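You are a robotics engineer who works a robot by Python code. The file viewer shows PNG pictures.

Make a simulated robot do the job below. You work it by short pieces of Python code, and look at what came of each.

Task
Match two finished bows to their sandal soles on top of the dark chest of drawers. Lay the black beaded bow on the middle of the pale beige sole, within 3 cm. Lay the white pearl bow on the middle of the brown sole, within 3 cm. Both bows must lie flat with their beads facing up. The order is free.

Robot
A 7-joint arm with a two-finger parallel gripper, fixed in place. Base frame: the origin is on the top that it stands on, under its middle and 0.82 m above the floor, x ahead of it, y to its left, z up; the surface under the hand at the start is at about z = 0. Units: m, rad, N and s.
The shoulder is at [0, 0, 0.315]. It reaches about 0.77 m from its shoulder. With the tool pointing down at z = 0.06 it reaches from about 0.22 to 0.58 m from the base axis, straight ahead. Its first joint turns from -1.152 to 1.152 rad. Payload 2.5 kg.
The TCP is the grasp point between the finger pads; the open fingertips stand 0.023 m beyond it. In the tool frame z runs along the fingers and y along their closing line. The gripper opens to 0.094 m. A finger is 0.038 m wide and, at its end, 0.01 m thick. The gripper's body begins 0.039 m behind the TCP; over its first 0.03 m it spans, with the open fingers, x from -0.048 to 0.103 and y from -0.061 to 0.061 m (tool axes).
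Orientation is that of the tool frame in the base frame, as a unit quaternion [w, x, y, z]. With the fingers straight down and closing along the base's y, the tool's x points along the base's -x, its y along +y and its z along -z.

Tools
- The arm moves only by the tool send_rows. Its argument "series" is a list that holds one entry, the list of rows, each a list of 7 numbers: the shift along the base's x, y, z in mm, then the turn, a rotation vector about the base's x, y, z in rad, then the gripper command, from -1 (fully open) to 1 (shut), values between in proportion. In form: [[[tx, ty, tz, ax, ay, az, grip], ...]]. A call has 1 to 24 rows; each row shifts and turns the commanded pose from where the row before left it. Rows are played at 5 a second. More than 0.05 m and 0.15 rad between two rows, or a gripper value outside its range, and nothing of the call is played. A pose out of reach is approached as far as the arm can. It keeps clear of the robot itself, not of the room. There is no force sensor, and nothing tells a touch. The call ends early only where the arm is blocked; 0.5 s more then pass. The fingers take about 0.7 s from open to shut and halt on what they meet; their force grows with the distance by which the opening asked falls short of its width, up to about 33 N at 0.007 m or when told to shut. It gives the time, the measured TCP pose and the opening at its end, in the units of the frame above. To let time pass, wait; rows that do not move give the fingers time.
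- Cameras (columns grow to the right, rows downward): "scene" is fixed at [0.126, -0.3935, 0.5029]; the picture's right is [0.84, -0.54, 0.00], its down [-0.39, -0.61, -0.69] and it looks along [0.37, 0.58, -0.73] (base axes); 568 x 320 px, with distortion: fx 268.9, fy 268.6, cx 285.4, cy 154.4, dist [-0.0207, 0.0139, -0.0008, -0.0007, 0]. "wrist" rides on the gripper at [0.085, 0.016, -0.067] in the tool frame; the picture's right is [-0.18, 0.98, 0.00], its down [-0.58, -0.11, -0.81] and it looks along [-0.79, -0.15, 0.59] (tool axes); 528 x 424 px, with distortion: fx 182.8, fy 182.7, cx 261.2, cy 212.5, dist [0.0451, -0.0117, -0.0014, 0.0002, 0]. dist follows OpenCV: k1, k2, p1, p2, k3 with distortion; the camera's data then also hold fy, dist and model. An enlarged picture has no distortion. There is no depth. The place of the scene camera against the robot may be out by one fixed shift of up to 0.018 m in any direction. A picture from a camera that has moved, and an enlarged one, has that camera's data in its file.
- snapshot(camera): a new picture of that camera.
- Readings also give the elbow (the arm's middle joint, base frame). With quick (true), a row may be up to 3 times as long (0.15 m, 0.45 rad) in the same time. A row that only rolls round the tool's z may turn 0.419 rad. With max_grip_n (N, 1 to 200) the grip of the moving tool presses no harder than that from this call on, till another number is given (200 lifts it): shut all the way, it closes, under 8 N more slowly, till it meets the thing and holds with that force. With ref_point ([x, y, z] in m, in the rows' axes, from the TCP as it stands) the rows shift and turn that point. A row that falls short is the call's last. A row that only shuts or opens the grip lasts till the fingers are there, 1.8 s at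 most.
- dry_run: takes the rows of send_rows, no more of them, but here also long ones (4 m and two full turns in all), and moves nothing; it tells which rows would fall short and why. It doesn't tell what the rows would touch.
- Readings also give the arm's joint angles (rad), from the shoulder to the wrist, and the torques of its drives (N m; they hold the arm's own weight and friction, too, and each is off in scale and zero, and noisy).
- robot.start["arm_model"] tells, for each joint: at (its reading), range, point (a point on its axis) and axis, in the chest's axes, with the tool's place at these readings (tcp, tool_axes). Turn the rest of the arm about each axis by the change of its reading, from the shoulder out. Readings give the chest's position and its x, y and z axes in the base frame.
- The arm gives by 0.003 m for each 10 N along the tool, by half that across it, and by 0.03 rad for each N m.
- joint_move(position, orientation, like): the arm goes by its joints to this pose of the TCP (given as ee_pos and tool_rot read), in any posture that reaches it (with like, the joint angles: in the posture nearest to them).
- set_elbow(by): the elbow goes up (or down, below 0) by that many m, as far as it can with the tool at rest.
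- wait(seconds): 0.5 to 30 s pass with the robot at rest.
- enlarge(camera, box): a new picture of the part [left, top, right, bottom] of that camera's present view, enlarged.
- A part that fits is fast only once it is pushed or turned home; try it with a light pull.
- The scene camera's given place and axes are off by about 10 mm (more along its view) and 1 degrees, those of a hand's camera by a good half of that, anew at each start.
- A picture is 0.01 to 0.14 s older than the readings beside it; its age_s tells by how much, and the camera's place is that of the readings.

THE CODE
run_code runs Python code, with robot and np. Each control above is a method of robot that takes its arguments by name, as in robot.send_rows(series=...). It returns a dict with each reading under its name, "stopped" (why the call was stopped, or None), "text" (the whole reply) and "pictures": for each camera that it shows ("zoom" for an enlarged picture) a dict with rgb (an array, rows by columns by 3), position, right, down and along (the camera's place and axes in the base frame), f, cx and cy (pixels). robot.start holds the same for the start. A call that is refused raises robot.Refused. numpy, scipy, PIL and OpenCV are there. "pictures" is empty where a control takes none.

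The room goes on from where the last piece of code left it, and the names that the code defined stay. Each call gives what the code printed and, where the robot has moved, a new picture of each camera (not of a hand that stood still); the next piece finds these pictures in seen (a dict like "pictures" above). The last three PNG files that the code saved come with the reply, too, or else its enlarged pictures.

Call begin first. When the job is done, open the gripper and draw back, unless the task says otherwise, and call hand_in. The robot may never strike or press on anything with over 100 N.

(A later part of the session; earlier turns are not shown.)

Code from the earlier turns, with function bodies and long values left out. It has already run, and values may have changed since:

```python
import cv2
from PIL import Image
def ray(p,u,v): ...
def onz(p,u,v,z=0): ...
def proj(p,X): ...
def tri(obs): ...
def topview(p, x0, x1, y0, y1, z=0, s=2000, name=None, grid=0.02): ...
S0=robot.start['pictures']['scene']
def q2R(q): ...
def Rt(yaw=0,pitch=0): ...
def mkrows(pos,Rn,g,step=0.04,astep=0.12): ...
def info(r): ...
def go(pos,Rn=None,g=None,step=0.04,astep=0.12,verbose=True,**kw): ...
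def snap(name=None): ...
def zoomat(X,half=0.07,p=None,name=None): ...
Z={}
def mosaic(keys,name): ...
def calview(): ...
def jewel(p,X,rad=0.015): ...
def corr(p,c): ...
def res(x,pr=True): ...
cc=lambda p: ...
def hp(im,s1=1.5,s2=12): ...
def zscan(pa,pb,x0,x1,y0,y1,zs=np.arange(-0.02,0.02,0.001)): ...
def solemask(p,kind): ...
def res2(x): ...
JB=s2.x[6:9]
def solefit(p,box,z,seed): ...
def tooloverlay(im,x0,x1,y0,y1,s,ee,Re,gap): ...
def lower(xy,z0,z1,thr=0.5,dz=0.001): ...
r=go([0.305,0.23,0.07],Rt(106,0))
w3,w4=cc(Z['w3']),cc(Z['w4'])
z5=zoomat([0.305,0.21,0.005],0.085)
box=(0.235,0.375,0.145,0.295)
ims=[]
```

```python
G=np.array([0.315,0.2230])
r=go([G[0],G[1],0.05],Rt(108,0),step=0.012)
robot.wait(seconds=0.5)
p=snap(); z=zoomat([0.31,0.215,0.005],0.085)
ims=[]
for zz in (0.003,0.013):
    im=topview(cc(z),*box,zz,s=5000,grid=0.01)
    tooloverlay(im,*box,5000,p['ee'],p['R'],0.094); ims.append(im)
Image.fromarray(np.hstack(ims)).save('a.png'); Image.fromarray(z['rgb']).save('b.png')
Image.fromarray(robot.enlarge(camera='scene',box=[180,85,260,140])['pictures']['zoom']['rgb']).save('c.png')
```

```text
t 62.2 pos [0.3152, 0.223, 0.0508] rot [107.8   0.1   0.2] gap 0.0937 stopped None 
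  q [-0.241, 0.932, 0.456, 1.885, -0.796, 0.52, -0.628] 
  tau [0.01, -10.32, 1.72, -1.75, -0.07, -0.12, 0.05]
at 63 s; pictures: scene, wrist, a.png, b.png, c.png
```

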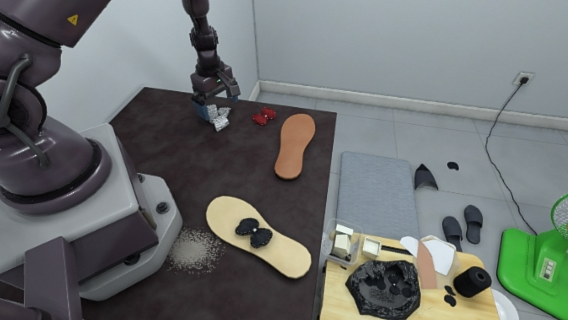

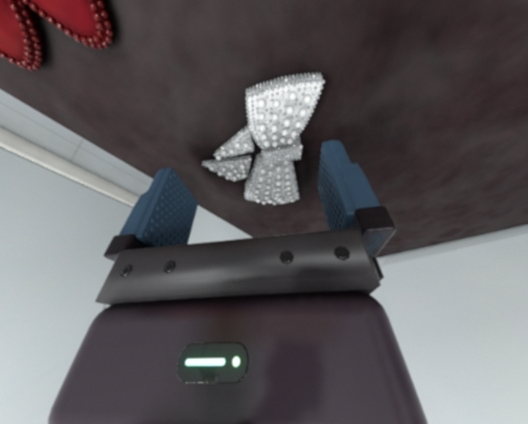

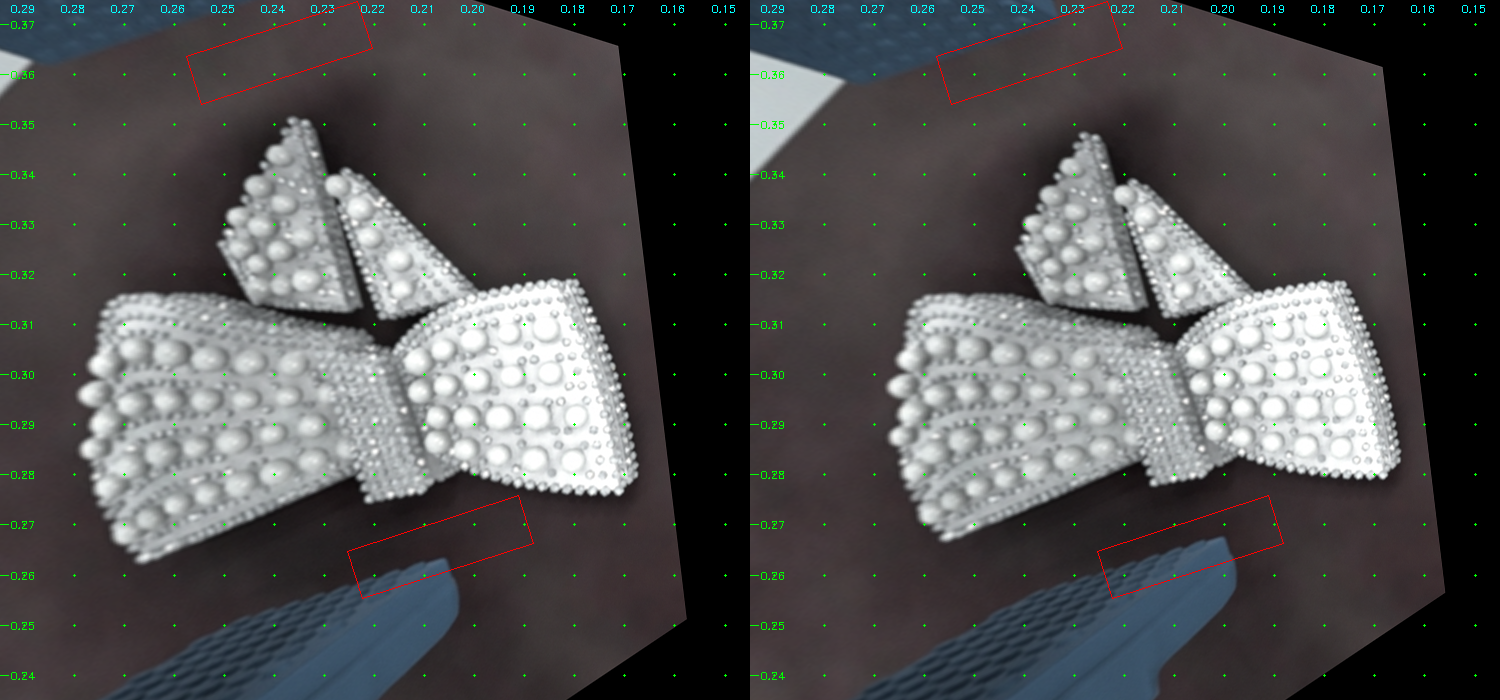

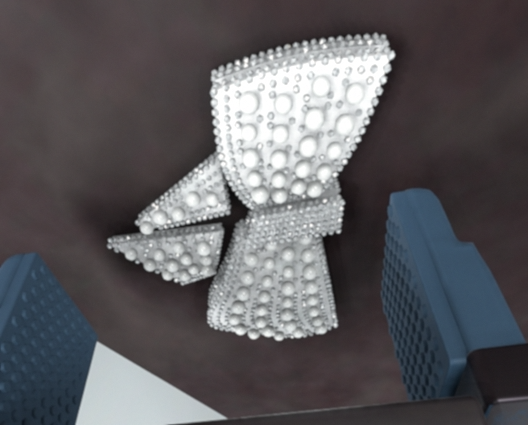

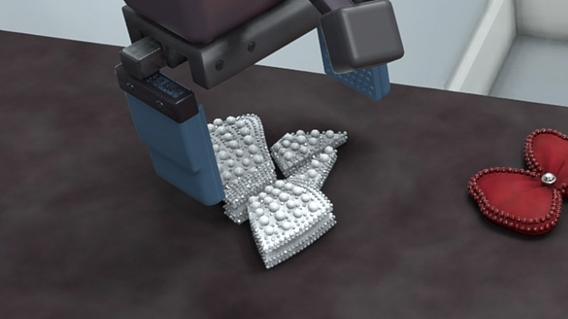

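```python
G=np.array([0.3125,0.2275])
r=go([G[0],G[1],0.047])
r=go([G[0],G[1],0.030],step=0.005)
r=go([G[0],G[1],0.026],step=0.002)
r=go([G[0],G[1],0.024],step=0.002)
p=snap(); z=zoomat([0.31,0.215,0.005],0.085)
robot.enlarge(camera='scene',box=[180,85,260,140])
```

```text
t 63.3 pos [0.3115, 0.2264, 0.0477] rot [107.8   0.3   0.2] gap 0.0937 stopped None 
  q [-0.262, 0.944, 0.447, 1.878, -0.801, 0.513, -0.613] 
  tau [-0.13, -9.8, 1.84, -2.22, -0.04, -0.11, 0.03]
t 64.4 pos [0.3123, 0.2266, 0.031] rot [107.7   0.2   0.1] gap 0.0937 stopped None 
  q [-0.283, 0.984, 0.417, 1.859, -0.82, 0.483, -0.595] 
  tau [-0.35, -10.09, 1.82, -2.01, -0.04, -0.12, 0.04]
t 65.2 pos [0.3117, 0.2271, 0.0277] rot [107.8   0.1   0.1] gap 0.0937 stopped None 
  q [-0.29, 0.995, 0.41, 1.855, -0.826, 0.476, -0.59] 
  tau [-0.06, -9.76, 1.72, -2.06, -0.04, -0.09, 0.0]
t 65.7 pos [0.3123, 0.2273, 0.0251] rot [107.8   0.1   0.2] gap 0.0937 stopped None 
  q [-0.293, 1.0, 0.407, 1.852, -0.827, 0.471, -0.588] 
  tau [-0.41, -9.91, 1.71, -2.05, -0.06, -0.1, 0.05]
at 66 s; pictures: scene, wrist, 166_zoom.png, 167_zoom.png
```

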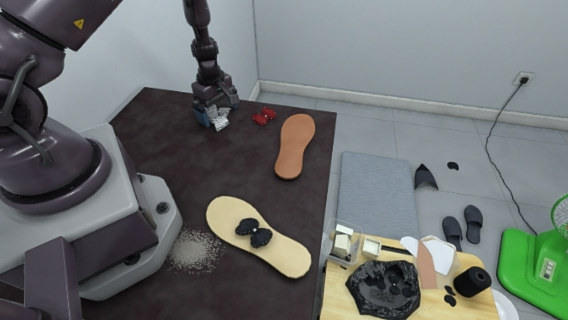

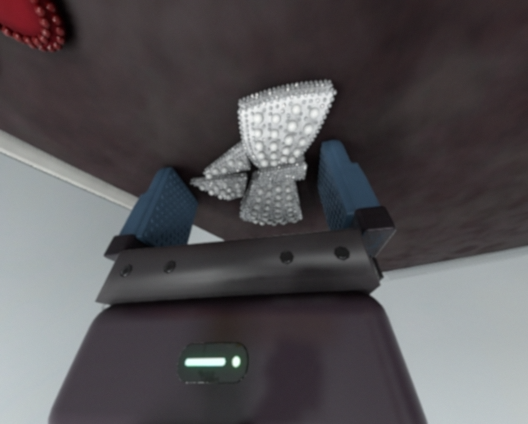

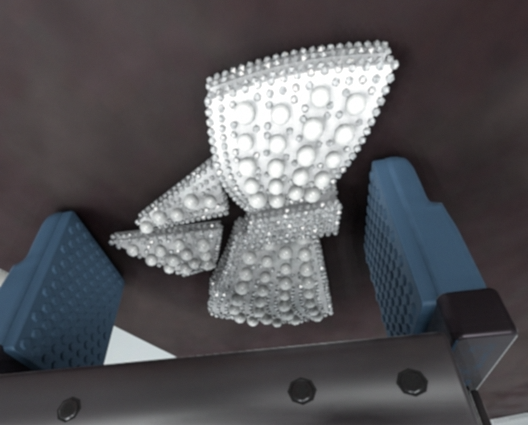

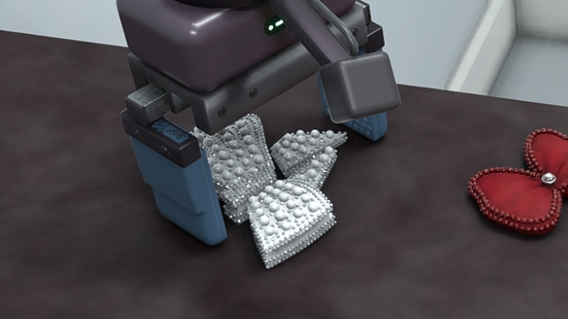

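```python
G=np.array([0.3135,0.2275])
r=go([G[0],G[1],0.023])
r=go([G[0],G[1],0.023],g=1.0,max_grip_n=6)
for i in range(3):
    r=robot.wait(seconds=0.5); print(r['finger_gap'])
p=snap(); z=zoomat([0.31,0.215,0.005],0.085)
robot.enlarge(camera='scene',box=[180,85,260,140])
```

```text
t 66.4 pos [0.3126, 0.2278, 0.0259] rot [107.8   0.3   0.2] gap 0.0937 stopped None 
  q [-0.291, 1.004, 0.407, 1.847, -0.827, 0.473, -0.592] 
  tau [0.18, -10.5, 1.74, -1.65, -0.04, -0.14, 0.04]
t 68.2 pos [0.3129, 0.2275, 0.0258] rot [107.8   0.1   0.1] gap 0.0718 stopped None 
  q [-0.291, 1.004, 0.407, 1.847, -0.829, 0.473, -0.592] 
  tau [0.03, -10.07, 1.93, -1.86, 0.01, -0.06, -0.02]
0.0693
0.068
0.0665
at 70 s; pictures: scene, wrist, 175_zoom.png, 176_zoom.png
```

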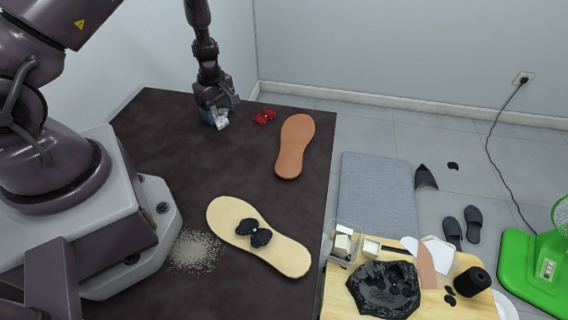

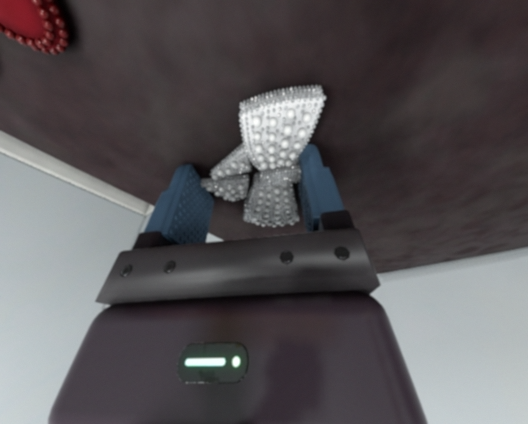

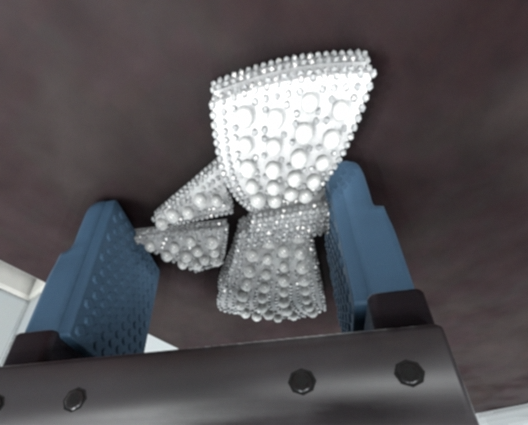

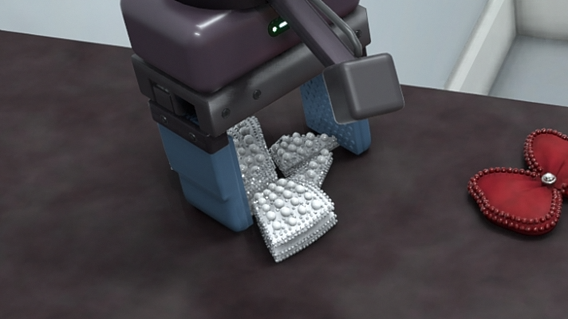

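```python
r=go([G[0],G[1],0.034],g=1.0,step=0.005,max_grip_n=4)
r=go([G[0],G[1],0.06],step=0.012)
r=robot.wait(seconds=0.5); print(r['finger_gap'])
p=snap(); z=zoomat(p['ee']+[0,-0.01,-0.02],0.085)
robot.enlarge(camera='scene',box=[180,75,260,130])
```

```text
t 70.7 pos [0.3133, 0.2271, 0.0346] rot [107.8   0.1   0.2] gap 0.0654 stopped None 
  q [-0.274, 0.977, 0.426, 1.859, -0.813, 0.492, -0.607] 
  tau [-0.45, -10.47, 2.12, -1.78, 0.08, 0.01, 0.07]
t 71.8 pos [0.3139, 0.2274, 0.0617] rot [107.8   0.3   0.2] gap 0.0654 stopped None 
  q [-0.239, 0.908, 0.475, 1.887, -0.773, 0.545, -0.639] 
  tau [0.07, -9.73, 2.03, -2.1, -0.03, -0.08, 0.02]
0.0654
at 72 s; pictures: scene, wrist, 182_zoom.png, 183_zoom.png
```

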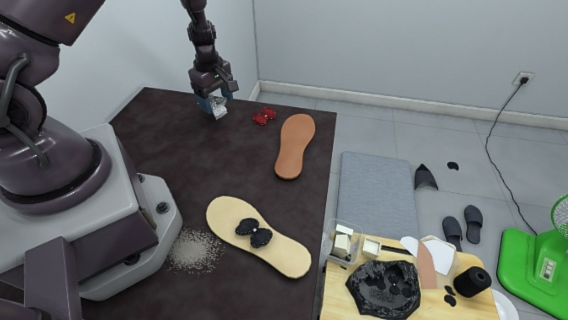

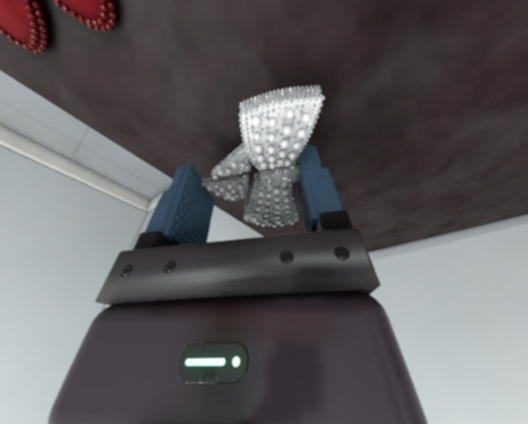

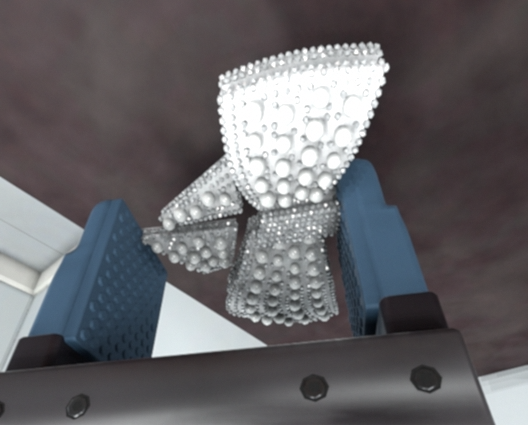

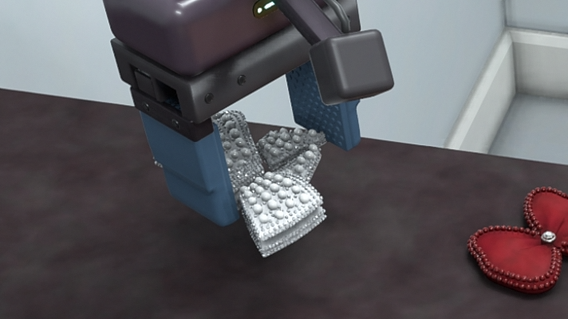

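```python
T=np.array([0.4385,0.0125])
r=go([0.314,0.2275,0.08],step=0.015)
r=go([T[0],T[1],0.08],Rt(62,0),step=0.02,astep=0.07)
r=go([T[0],T[1],0.055],step=0.01)
r=robot.wait(seconds=0.5); info(r)
p=snap()
box=(0.31,0.55,-0.11,0.13)
a=topview(cc(p),*box,0.008,s=3000,grid=0.02); 
b=topview(cc(p),*box,0.042,s=3000,grid=0.02)
for im in (a,b): cv2.circle(im,(int((box[3]-0.014)*3000),int((box[1]-0.425)*3000)),5,(255,0,255),-1)
Image.fromarray(np.hstack([a,b])).save('a.png')
Image.fromarray(robot.enlarge(camera='scene',box=[240,100,350,190])['pictures']['zoom']['rgb']).save('c.png')
```

```text
t 73.0 pos [0.3151, 0.2261, 0.0829] rot [107.8   0.1   0.2] gap 0.0654 stopped None 
  q [-0.208, 0.857, 0.513, 1.901, -0.74, 0.585, -0.667] 
  tau [0.09, -9.23, 2.29, -2.34, 0.04, 0.0, -0.02]
t 76.1 pos [0.4381, 0.0107, 0.0821] rot [62.  -0.1 -0.1] gap 0.0654 stopped None 
  q [0.258, 0.92, 0.382, 1.672, -0.51, 0.649, -0.684] 
  tau [0.14, -10.52, 1.56, -3.14, -0.07, -0.14, -0.04]
t 77.0 pos [0.4375, 0.0114, 0.0582] rot [62.1  0.   0. ] gap 0.0654 stopped None 
  q [0.237, 0.979, 0.354, 1.655, -0.531, 0.606, -0.67] 
  tau [-0.26, -11.6, 1.64, -2.78, -0.06, -0.11, 0.06]
t 77.5 pos [0.4377, 0.0114, 0.0584] rot [62.1 -0.1 -0.1] gap 0.0654 stopped None 
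  q [0.237, 0.977, 0.354, 1.655, -0.531, 0.604, -0.67] 
  tau [-0.07, -10.73, 1.62, -2.85, 0.01, -0.05, 0.01]
at 78 s; pictures: scene, wrist, a.png, c.png
```

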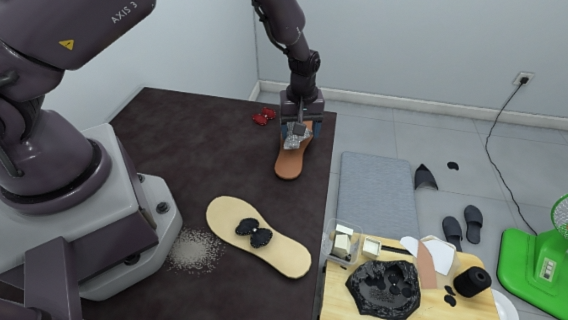

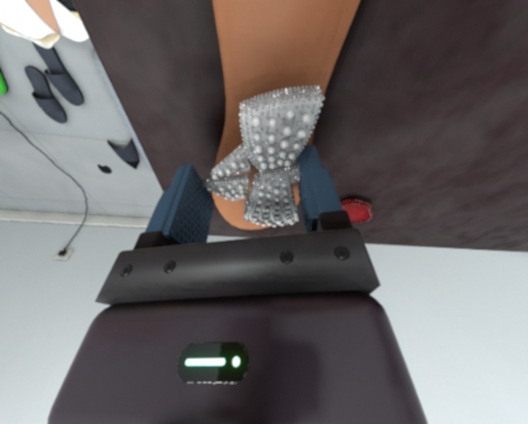

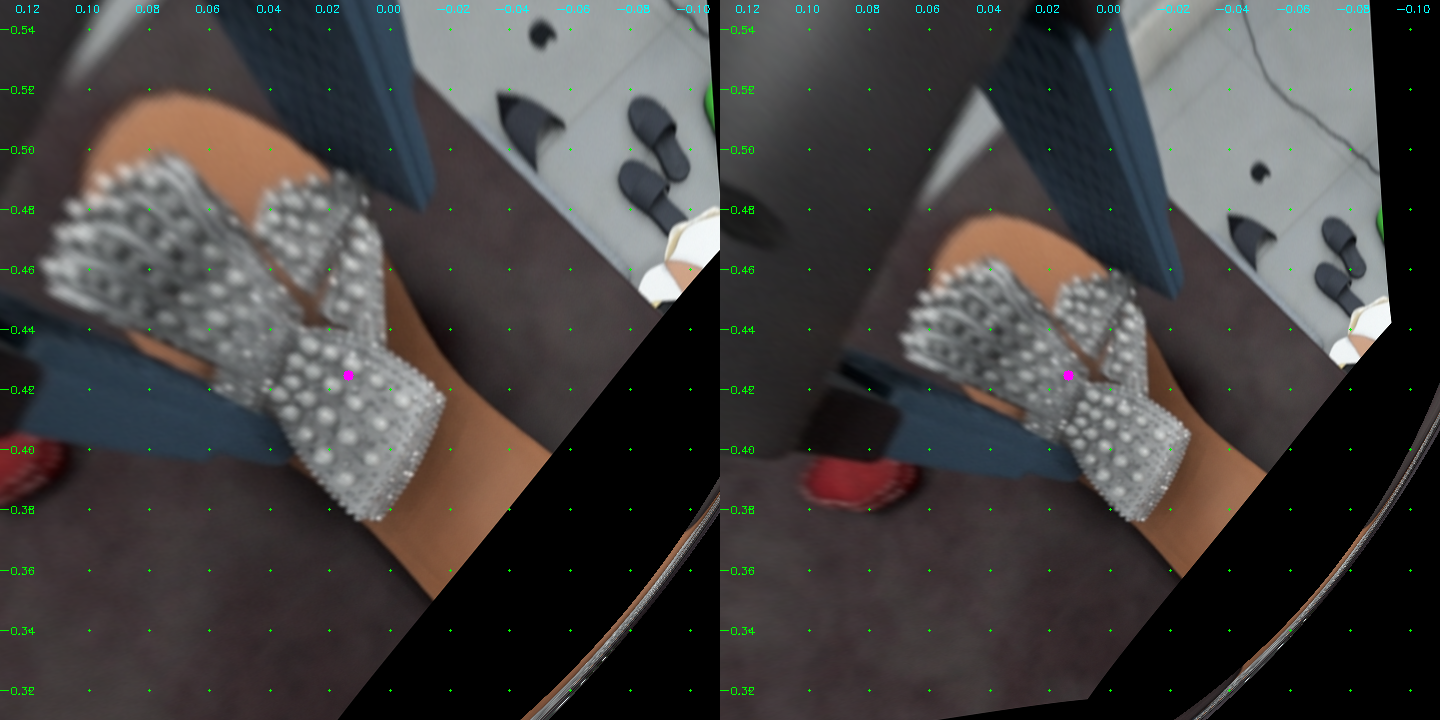

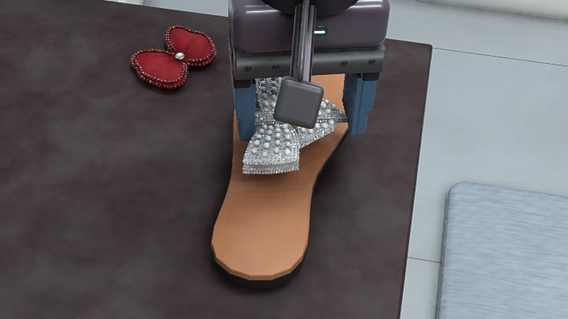

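```python
T=np.array([0.4405,0.0115])
r=go([T[0],T[1],0.045],step=0.005)
r=lower(T,0.043,0.036,thr=0.45)
p=snap(); z=zoomat(p['ee']+[-0.01,0,-0.02],0.085)
robot.enlarge(camera='scene',box=[255,115,335,175])
```

```text
t 78.5 pos [0.4418, 0.011, 0.0468] rot [62.1 -0.1 -0.1] gap 0.0654 stopped None 
  q [0.229, 1.009, 0.346, 1.63, -0.534, 0.597, -0.668] 
  tau [0.51, -11.57, 1.64, -2.45, 0.0, -0.11, -0.04]
0.043 [0.4416, 0.0101, 0.0455] 0.0654 [ -0.35 -10.99   1.47  -2.94  -0.04  -0.12   0.04] 1.014
0.042 [0.4417, 0.0111, 0.0452] 0.0654 [ -0.39 -10.89   1.47  -2.95  -0.06  -0.13   0.03] 1.016
0.041 [0.4414, 0.0115, 0.043] 0.0654 [ -0.34 -10.91   1.5   -2.92  -0.04  -0.12   0.04] 1.021
0.04 [0.4413, 0.011, 0.0422] 0.0654 [ -0.38 -10.88   1.52  -2.94  -0.05  -0.12   0.04] 1.025
0.039 [0.4407, 0.0117, 0.0409] 0.0654 [ -0.44 -10.93   1.49  -2.93  -0.06  -0.13   0.04] 1.026
0.038 [0.4408, 0.0117, 0.0409] 0.0654 [ -0.07 -11.41   1.65  -2.66   0.    -0.06   0.01] 1.026
0.037 [0.4412, 0.0119, 0.0398] 0.0654 [ -0.39 -11.07   1.49  -2.94  -0.03  -0.09   0.05] 1.031
0.036 [0.4409, 0.0125, 0.0383] 0.0654 [ -0.39 -10.87   1.59  -2.93   0.03  -0.01   0.05] 1.033
at 82 s; pictures: scene, wrist, 202_zoom.png, 203_zoom.png
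```

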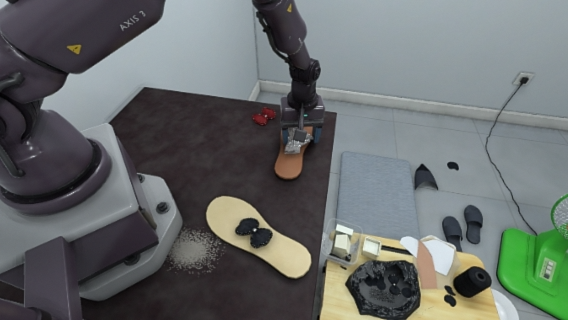

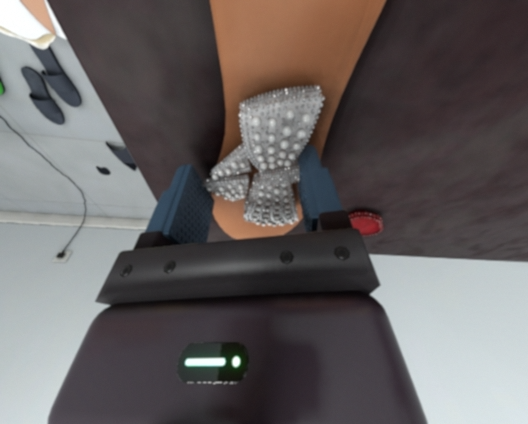

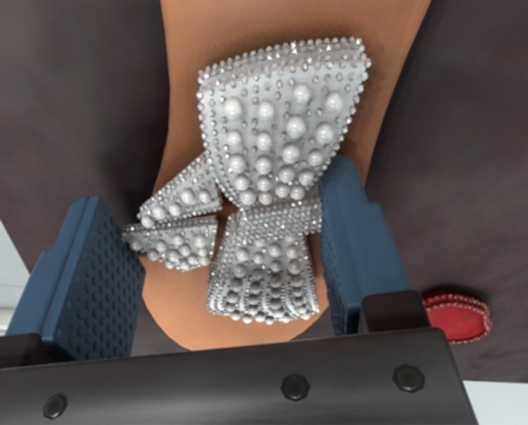

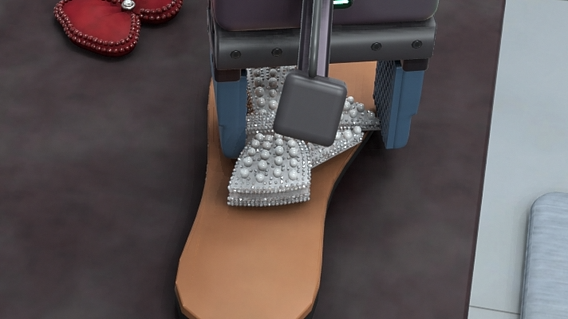

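```python
for zz in (0.035,0.034):
    r=go([T[0],T[1],zz]); 
    if r['joint torques'][1]>-10.45: print('touch'); break
robot.enlarge(camera='scene',box=[255,115,335,175])
```

```text
t 82.6 pos [0.4414, 0.0125, 0.0372] rot [62.1 -0.1 -0.1] gap 0.0654 stopped None 
  q [0.22, 1.037, 0.335, 1.614, -0.541, 0.583, -0.665] 
  tau [-0.24, -10.87, 1.41, -2.92, -0.04, -0.1, 0.04]
t 83.1 pos [0.4427, 0.011, 0.0369] rot [62.  -0.2  0. ] gap 0.0655 stopped None 
  q [0.222, 1.04, 0.337, 1.609, -0.539, 0.586, -0.668] 
  tau [0.21, -10.5, 1.31, -3.01, -0.15, -0.3, 0.03]
at 83 s; pictures: scene, wrist, 207_zoom.png
```

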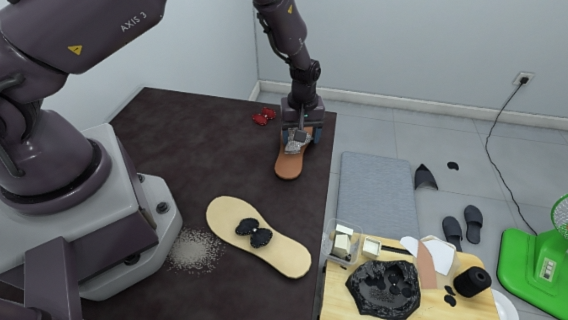

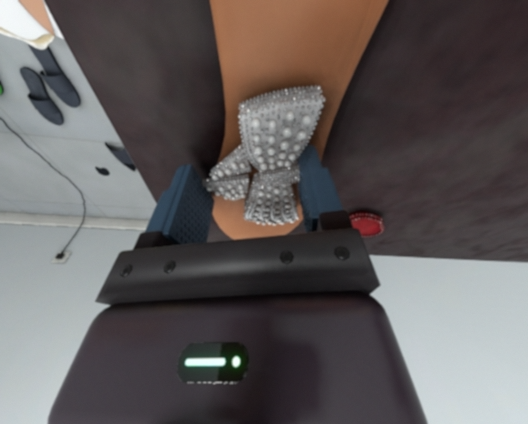

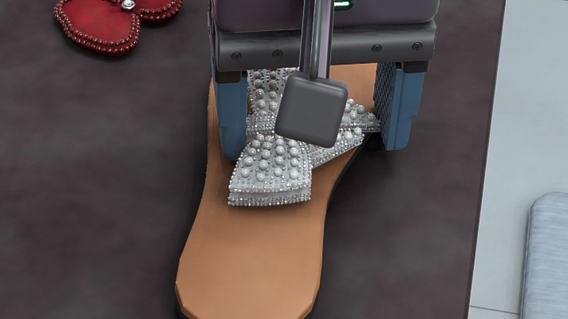

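```python
r=go([T[0],T[1],0.0348])
r=go([T[0],T[1],0.0348],g=-0.6)
r=go([T[0],T[1],0.0348],g=-1)
r=robot.wait(seconds=1.0); print(r['finger_gap'])
r=go([T[0],T[1],0.07],step=0.008)
r=go([T[0],T[1],0.14],step=0.025)
p=snap(); z=zoomat([0.425,0.014,0.015],0.12)
robot.enlarge(camera='scene',box=[240,100,350,190])
```

```text
t 83.4 pos [0.4428, 0.011, 0.0369] rot [62.  -0.2  0. ] gap 0.0655 stopped None 
  q [0.222, 1.04, 0.337, 1.609, -0.539, 0.586, -0.668] 
  tau [0.03, -10.79, 1.12, -2.63, -0.14, -0.21, 0.03]
t 84.0 pos [0.4428, 0.0109, 0.0368] rot [62.  -0.2  0. ] gap 0.0756 stopped None 
  q [0.222, 1.04, 0.337, 1.609, -0.539, 0.586, -0.668] 
  tau [-0.38, -11.26, 1.48, -2.45, -0.05, -0.14, 0.05]
t 84.6 pos [0.4428, 0.0109, 0.0367] rot [62.  -0.2  0. ] gap 0.0939 stopped None 
  q [0.222, 1.04, 0.337, 1.609, -0.539, 0.586, -0.668] 
  tau [-0.07, -11.09, 1.66, -2.73, 0.0, -0.05, 0.0]
0.0939
t 86.9 pos [0.4408, 0.0116, 0.071] rot [62.  -0.2  0. ] gap 0.0939 stopped None 
  q [0.246, 0.949, 0.37, 1.649, -0.511, 0.641, -0.684] 
  tau [0.16, -10.5, 1.78, -2.83, 0.05, 0.01, -0.04]
t 88.0 pos [0.4411, 0.0119, 0.1415] rot [62.  -0.2  0. ] gap 0.0939 stopped None 
  q [0.297, 0.784, 0.442, 1.679, -0.442, 0.778, -0.735] 
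  tau [0.28, -10.57, 1.9, -3.31, 0.07, 0.03, -0.04]
at 88 s; pictures: scene, wrist, 216_zoom.png, 217_zoom.png
```

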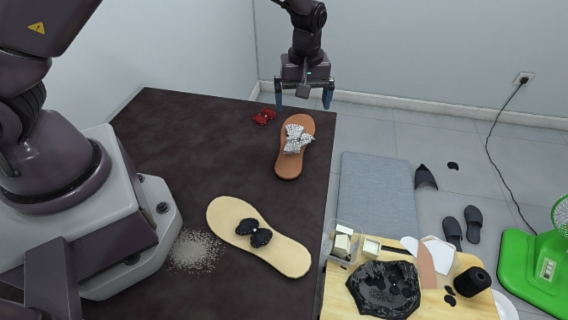

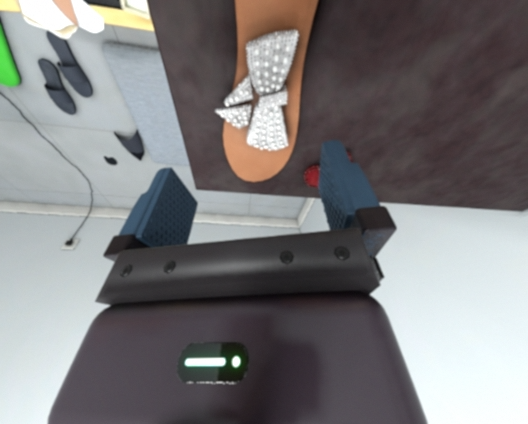

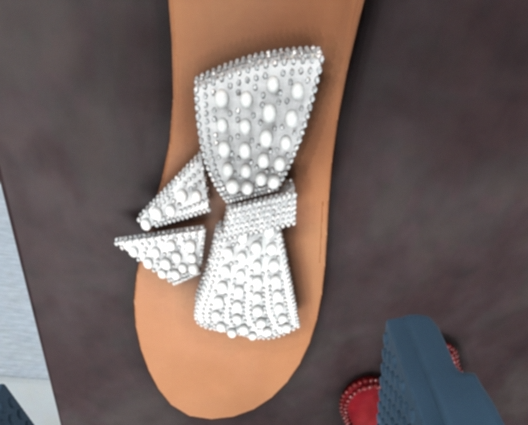

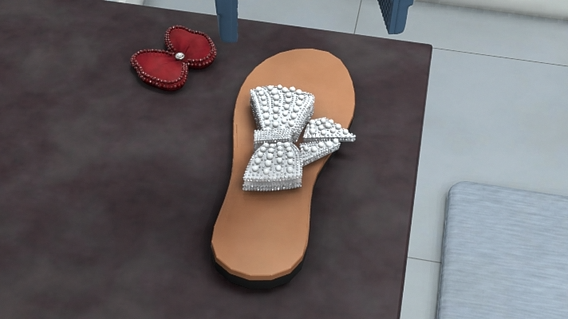

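```python
r=go([0.44,0.012,0.19],Rt(0,25))
robot.wait(seconds=0.5); p1=snap(); z1=zoomat([0.425,0.014,0.015],0.16)
r=go([0.29,-0.13,0.19],Rt(-15,25))
robot.wait(seconds=0.5); p2=snap(); z2=zoomat([0.218,-0.148,0.015],0.16)
ims=[]
for zz,c in ((z1,(0.425,0.014)),(z2,(0.218,-0.149))):
    box=(c[0]-0.13,c[0]+0.13,c[1]-0.13,c[1]+0.13)
    im=topview(cc(zz),*box,0.011,s=3000,grid=0.02)
    cv2.circle(im,(390,390),4,(255,0,255),-1);cv2.circle(im,(390,390),90,(255,0,255),1)
    ims.append(im[:779,:779])
Image.fromarray(np.hstack(ims)).save('a.png')
r=go([0.33,0.05,0.24],Rt(0,0))
r=robot.wait(seconds=2)
S1=robot.snapshot(camera='scene')['pictures']['scene']
Image.fromarray(np.hstack([S0['rgb'][70:300,150:350],S1['rgb'][70:300,150:350]])).resize((1400,805),Image.LANCZOS).save('b.png')
```

```text
t 90.4 pos [0.4411, 0.0125, 0.1906] rot [-0.2 25.  -0.3] gap 0.0939 stopped None 
  q [0.112, 0.881, 0.23, 1.281, -0.148, 1.433, 0.131] 
  tau [-0.2, -11.9, 0.81, -3.5, 0.15, 0.41, 0.03]
t 92.6 pos [0.2899, -0.1306, 0.1918] rot [-15.1  24.7   0.2] gap 0.0939 stopped None 
  q [0.476, 0.534, 0.103, 1.913, -0.105, 1.129, -0.044] 
  tau [-0.57, -8.19, 0.29, -3.29, -0.1, 0.44, 0.05]
t 94.7 pos [0.3312, 0.049, 0.2427] rot [0.  0.  0.3] gap 0.0939 stopped None 
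  q [0.129, 0.251, 0.305, 2.087, -0.096, 0.815, 0.232] 
  tau [0.37, -7.36, 0.37, -3.59, 0.11, -0.09, -0.04]
at 97 s; pictures: scene, wrist, a.png, b.png
```

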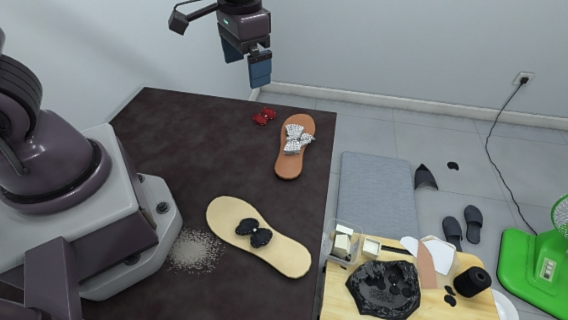

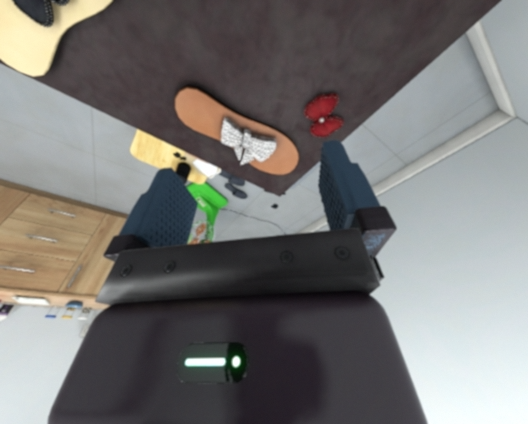

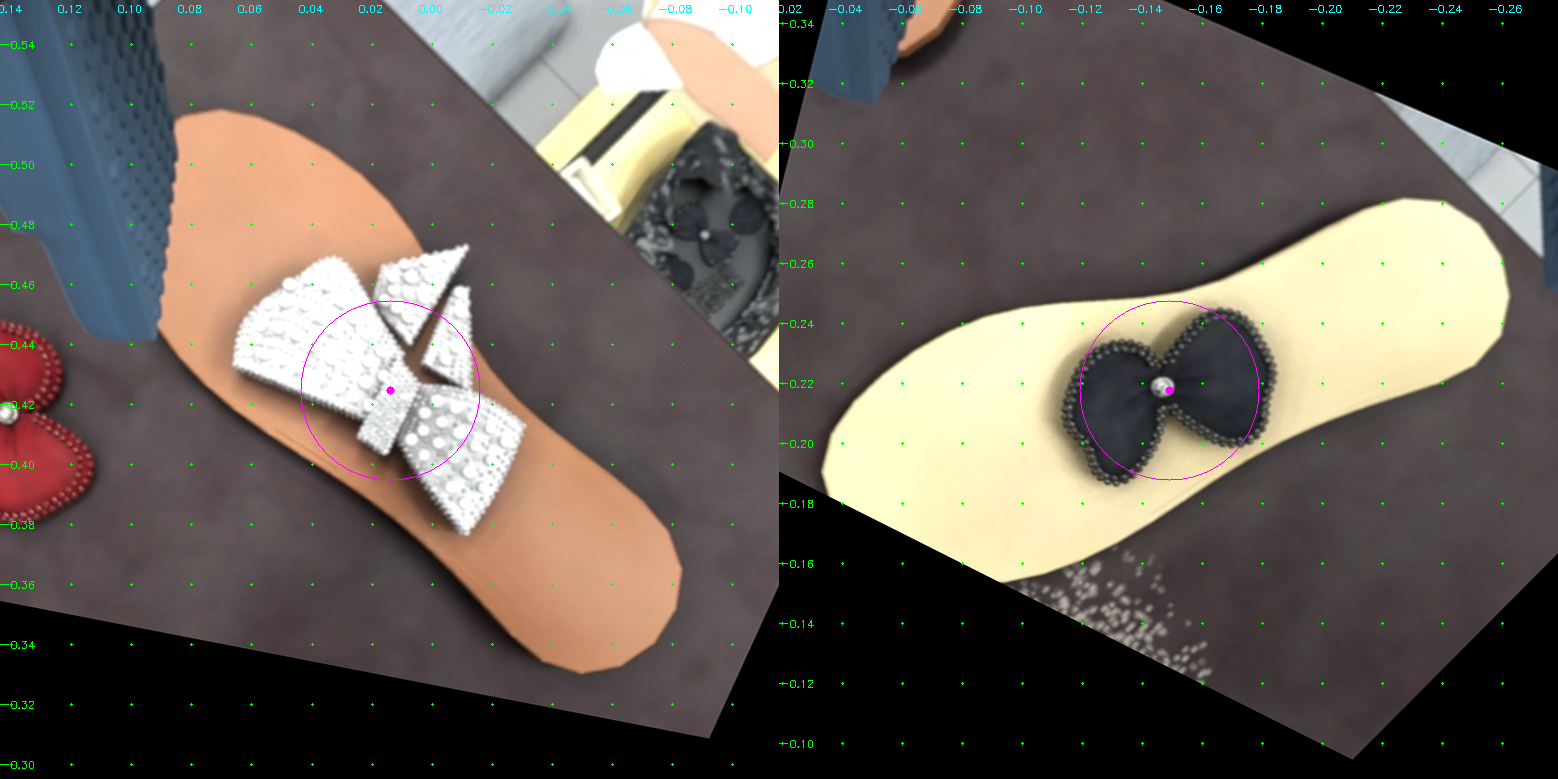

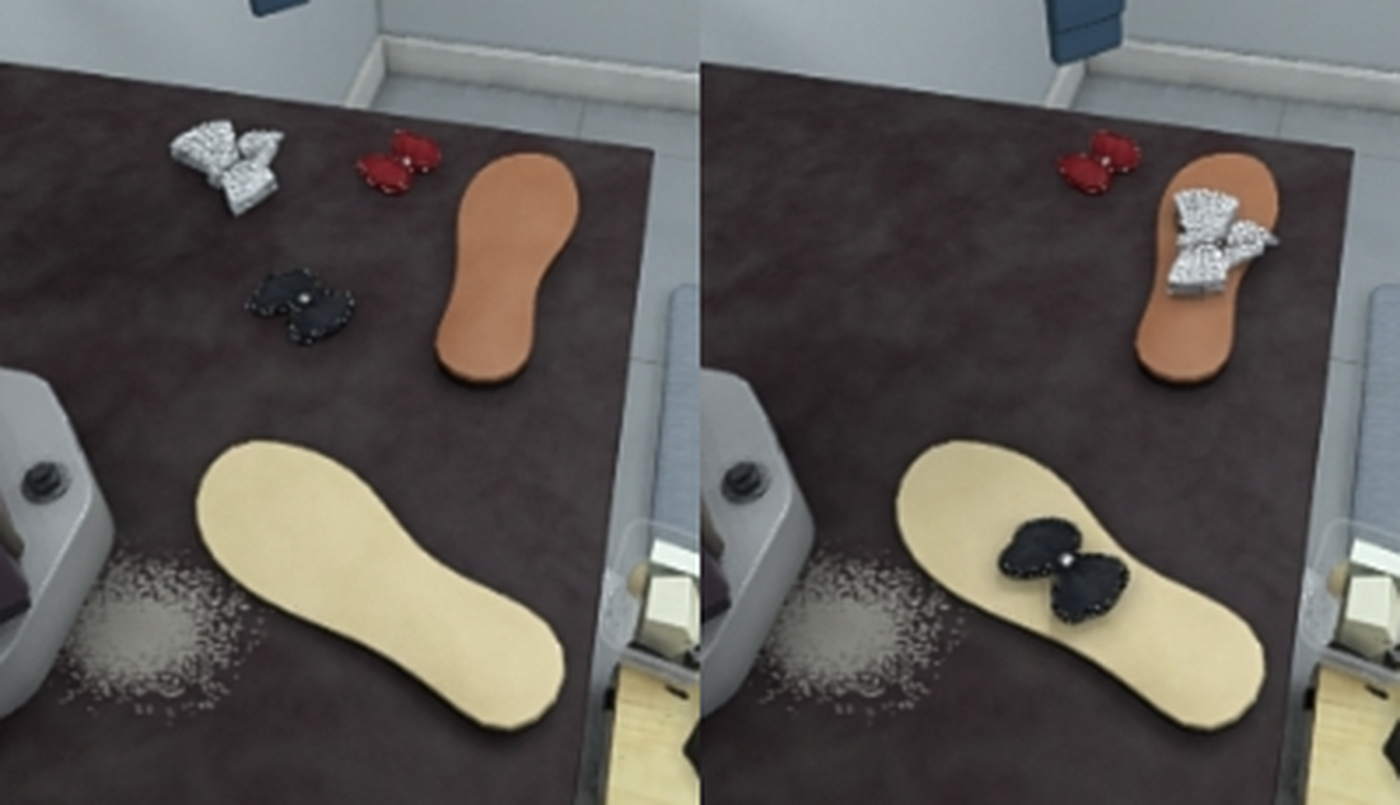

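```python
robot.wait(seconds=20)
r=go([0.26,-0.145,0.13],Rt(0,15))
robot.wait(seconds=0.5); p3=snap(); z3=zoomat([0.218,-0.148,0.015],0.07)
j=jewel(cc(z3),np.array([0.219,-0.147,0.018])); j2=jewel(cc(z2),np.array([0.219,-0.147,0.018]))
J2,e=tri([(cc(z3),j[0],j[1]),(cc(z2),j2[0],j2[1])]); print(J2,e)
a=topview(cc(Z['b2']),0.225,0.345,-0.003,0.117,JB[2],s=5000,grid=0.01)
b=topview(cc(z3),0.158,0.278,-0.208,-0.088,JB[2]+0.013,s=5000,grid=0.01)
Image.fromarray(np.hstack([a[:599,:599],b[:599,:599]])).save('a.png')
```

```text
t 118.5 pos [0.2615, -0.1444, 0.132] rot [ 0.1 15.1  0. ] gap 0.0939 stopped None 
  q [0.538, 0.564, 0.11, 2.128, -0.258, 0.71, -0.222] 
  tau [-0.36, -7.86, -0.07, -2.44, -0.13, 0.3, 0.04]
[ 0.2212 -0.1442  0.0265] [array([ 0.5, -0.3]), array([-0.2,  0.2])]
at 119 s; pictures: scene, wrist, a.png
```

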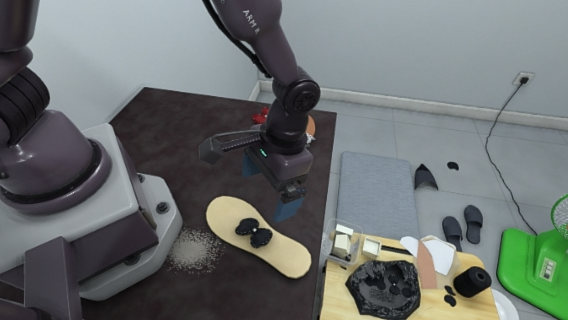

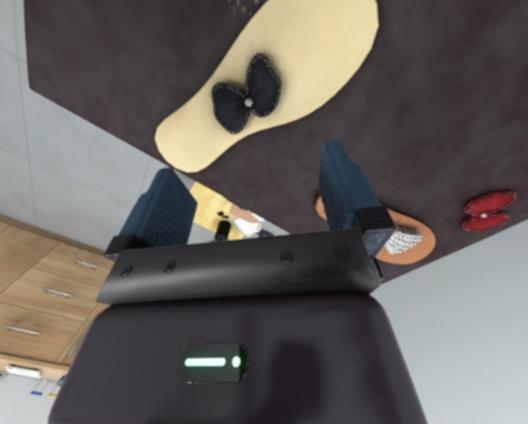

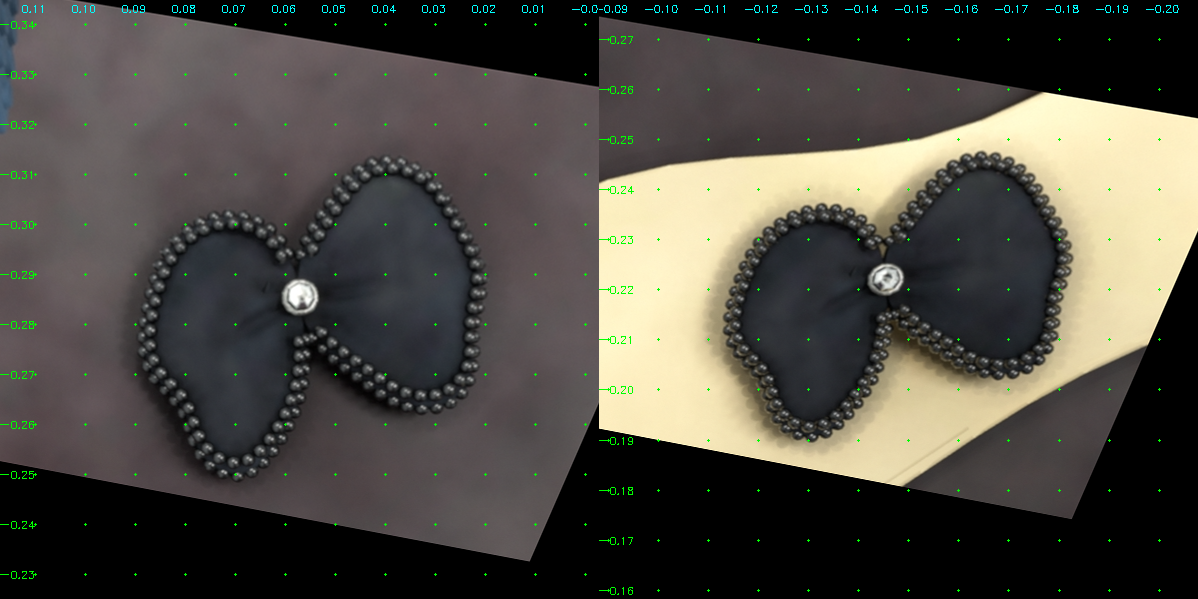

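```python
r=go([0.33,0.12,0.25],Rt(0,0),g=-1)
r=robot.wait(seconds=1)
robot.enlarge(camera='scene',box=[190,170,330,290])
robot.enlarge(camera='scene',box=[240,100,350,190])
```

```text
t 121.1 pos [0.3296, 0.1208, 0.2508] rot [-0.2  0.3 -0. ] gap 0.0939 stopped None 
  q [-0.038, 0.29, 0.356, 2.007, -0.133, 0.869, 0.468] 
  tau [0.36, -7.75, 0.68, -3.74, 0.11, -0.13, -0.04]
at 122 s; pictures: scene, wrist, 239_zoom.png, 240_zoom.png
```

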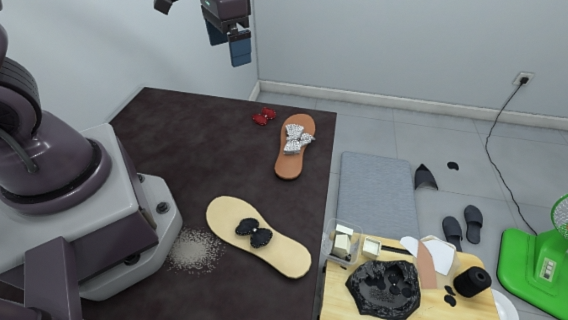

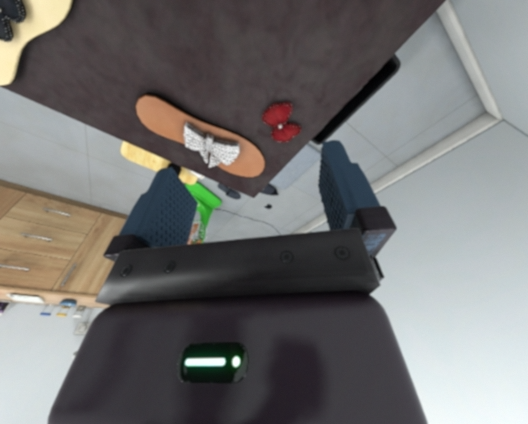

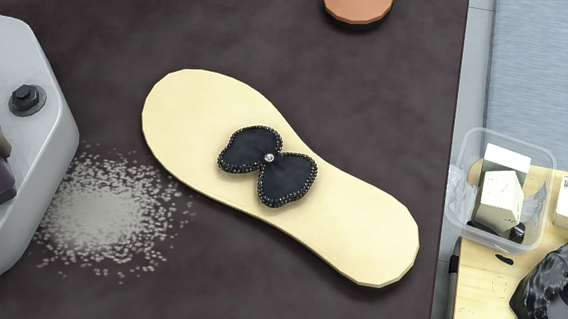

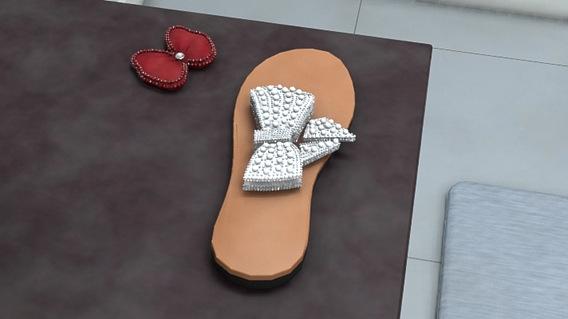

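Request:
hand_in()

```text
Handed in.
```

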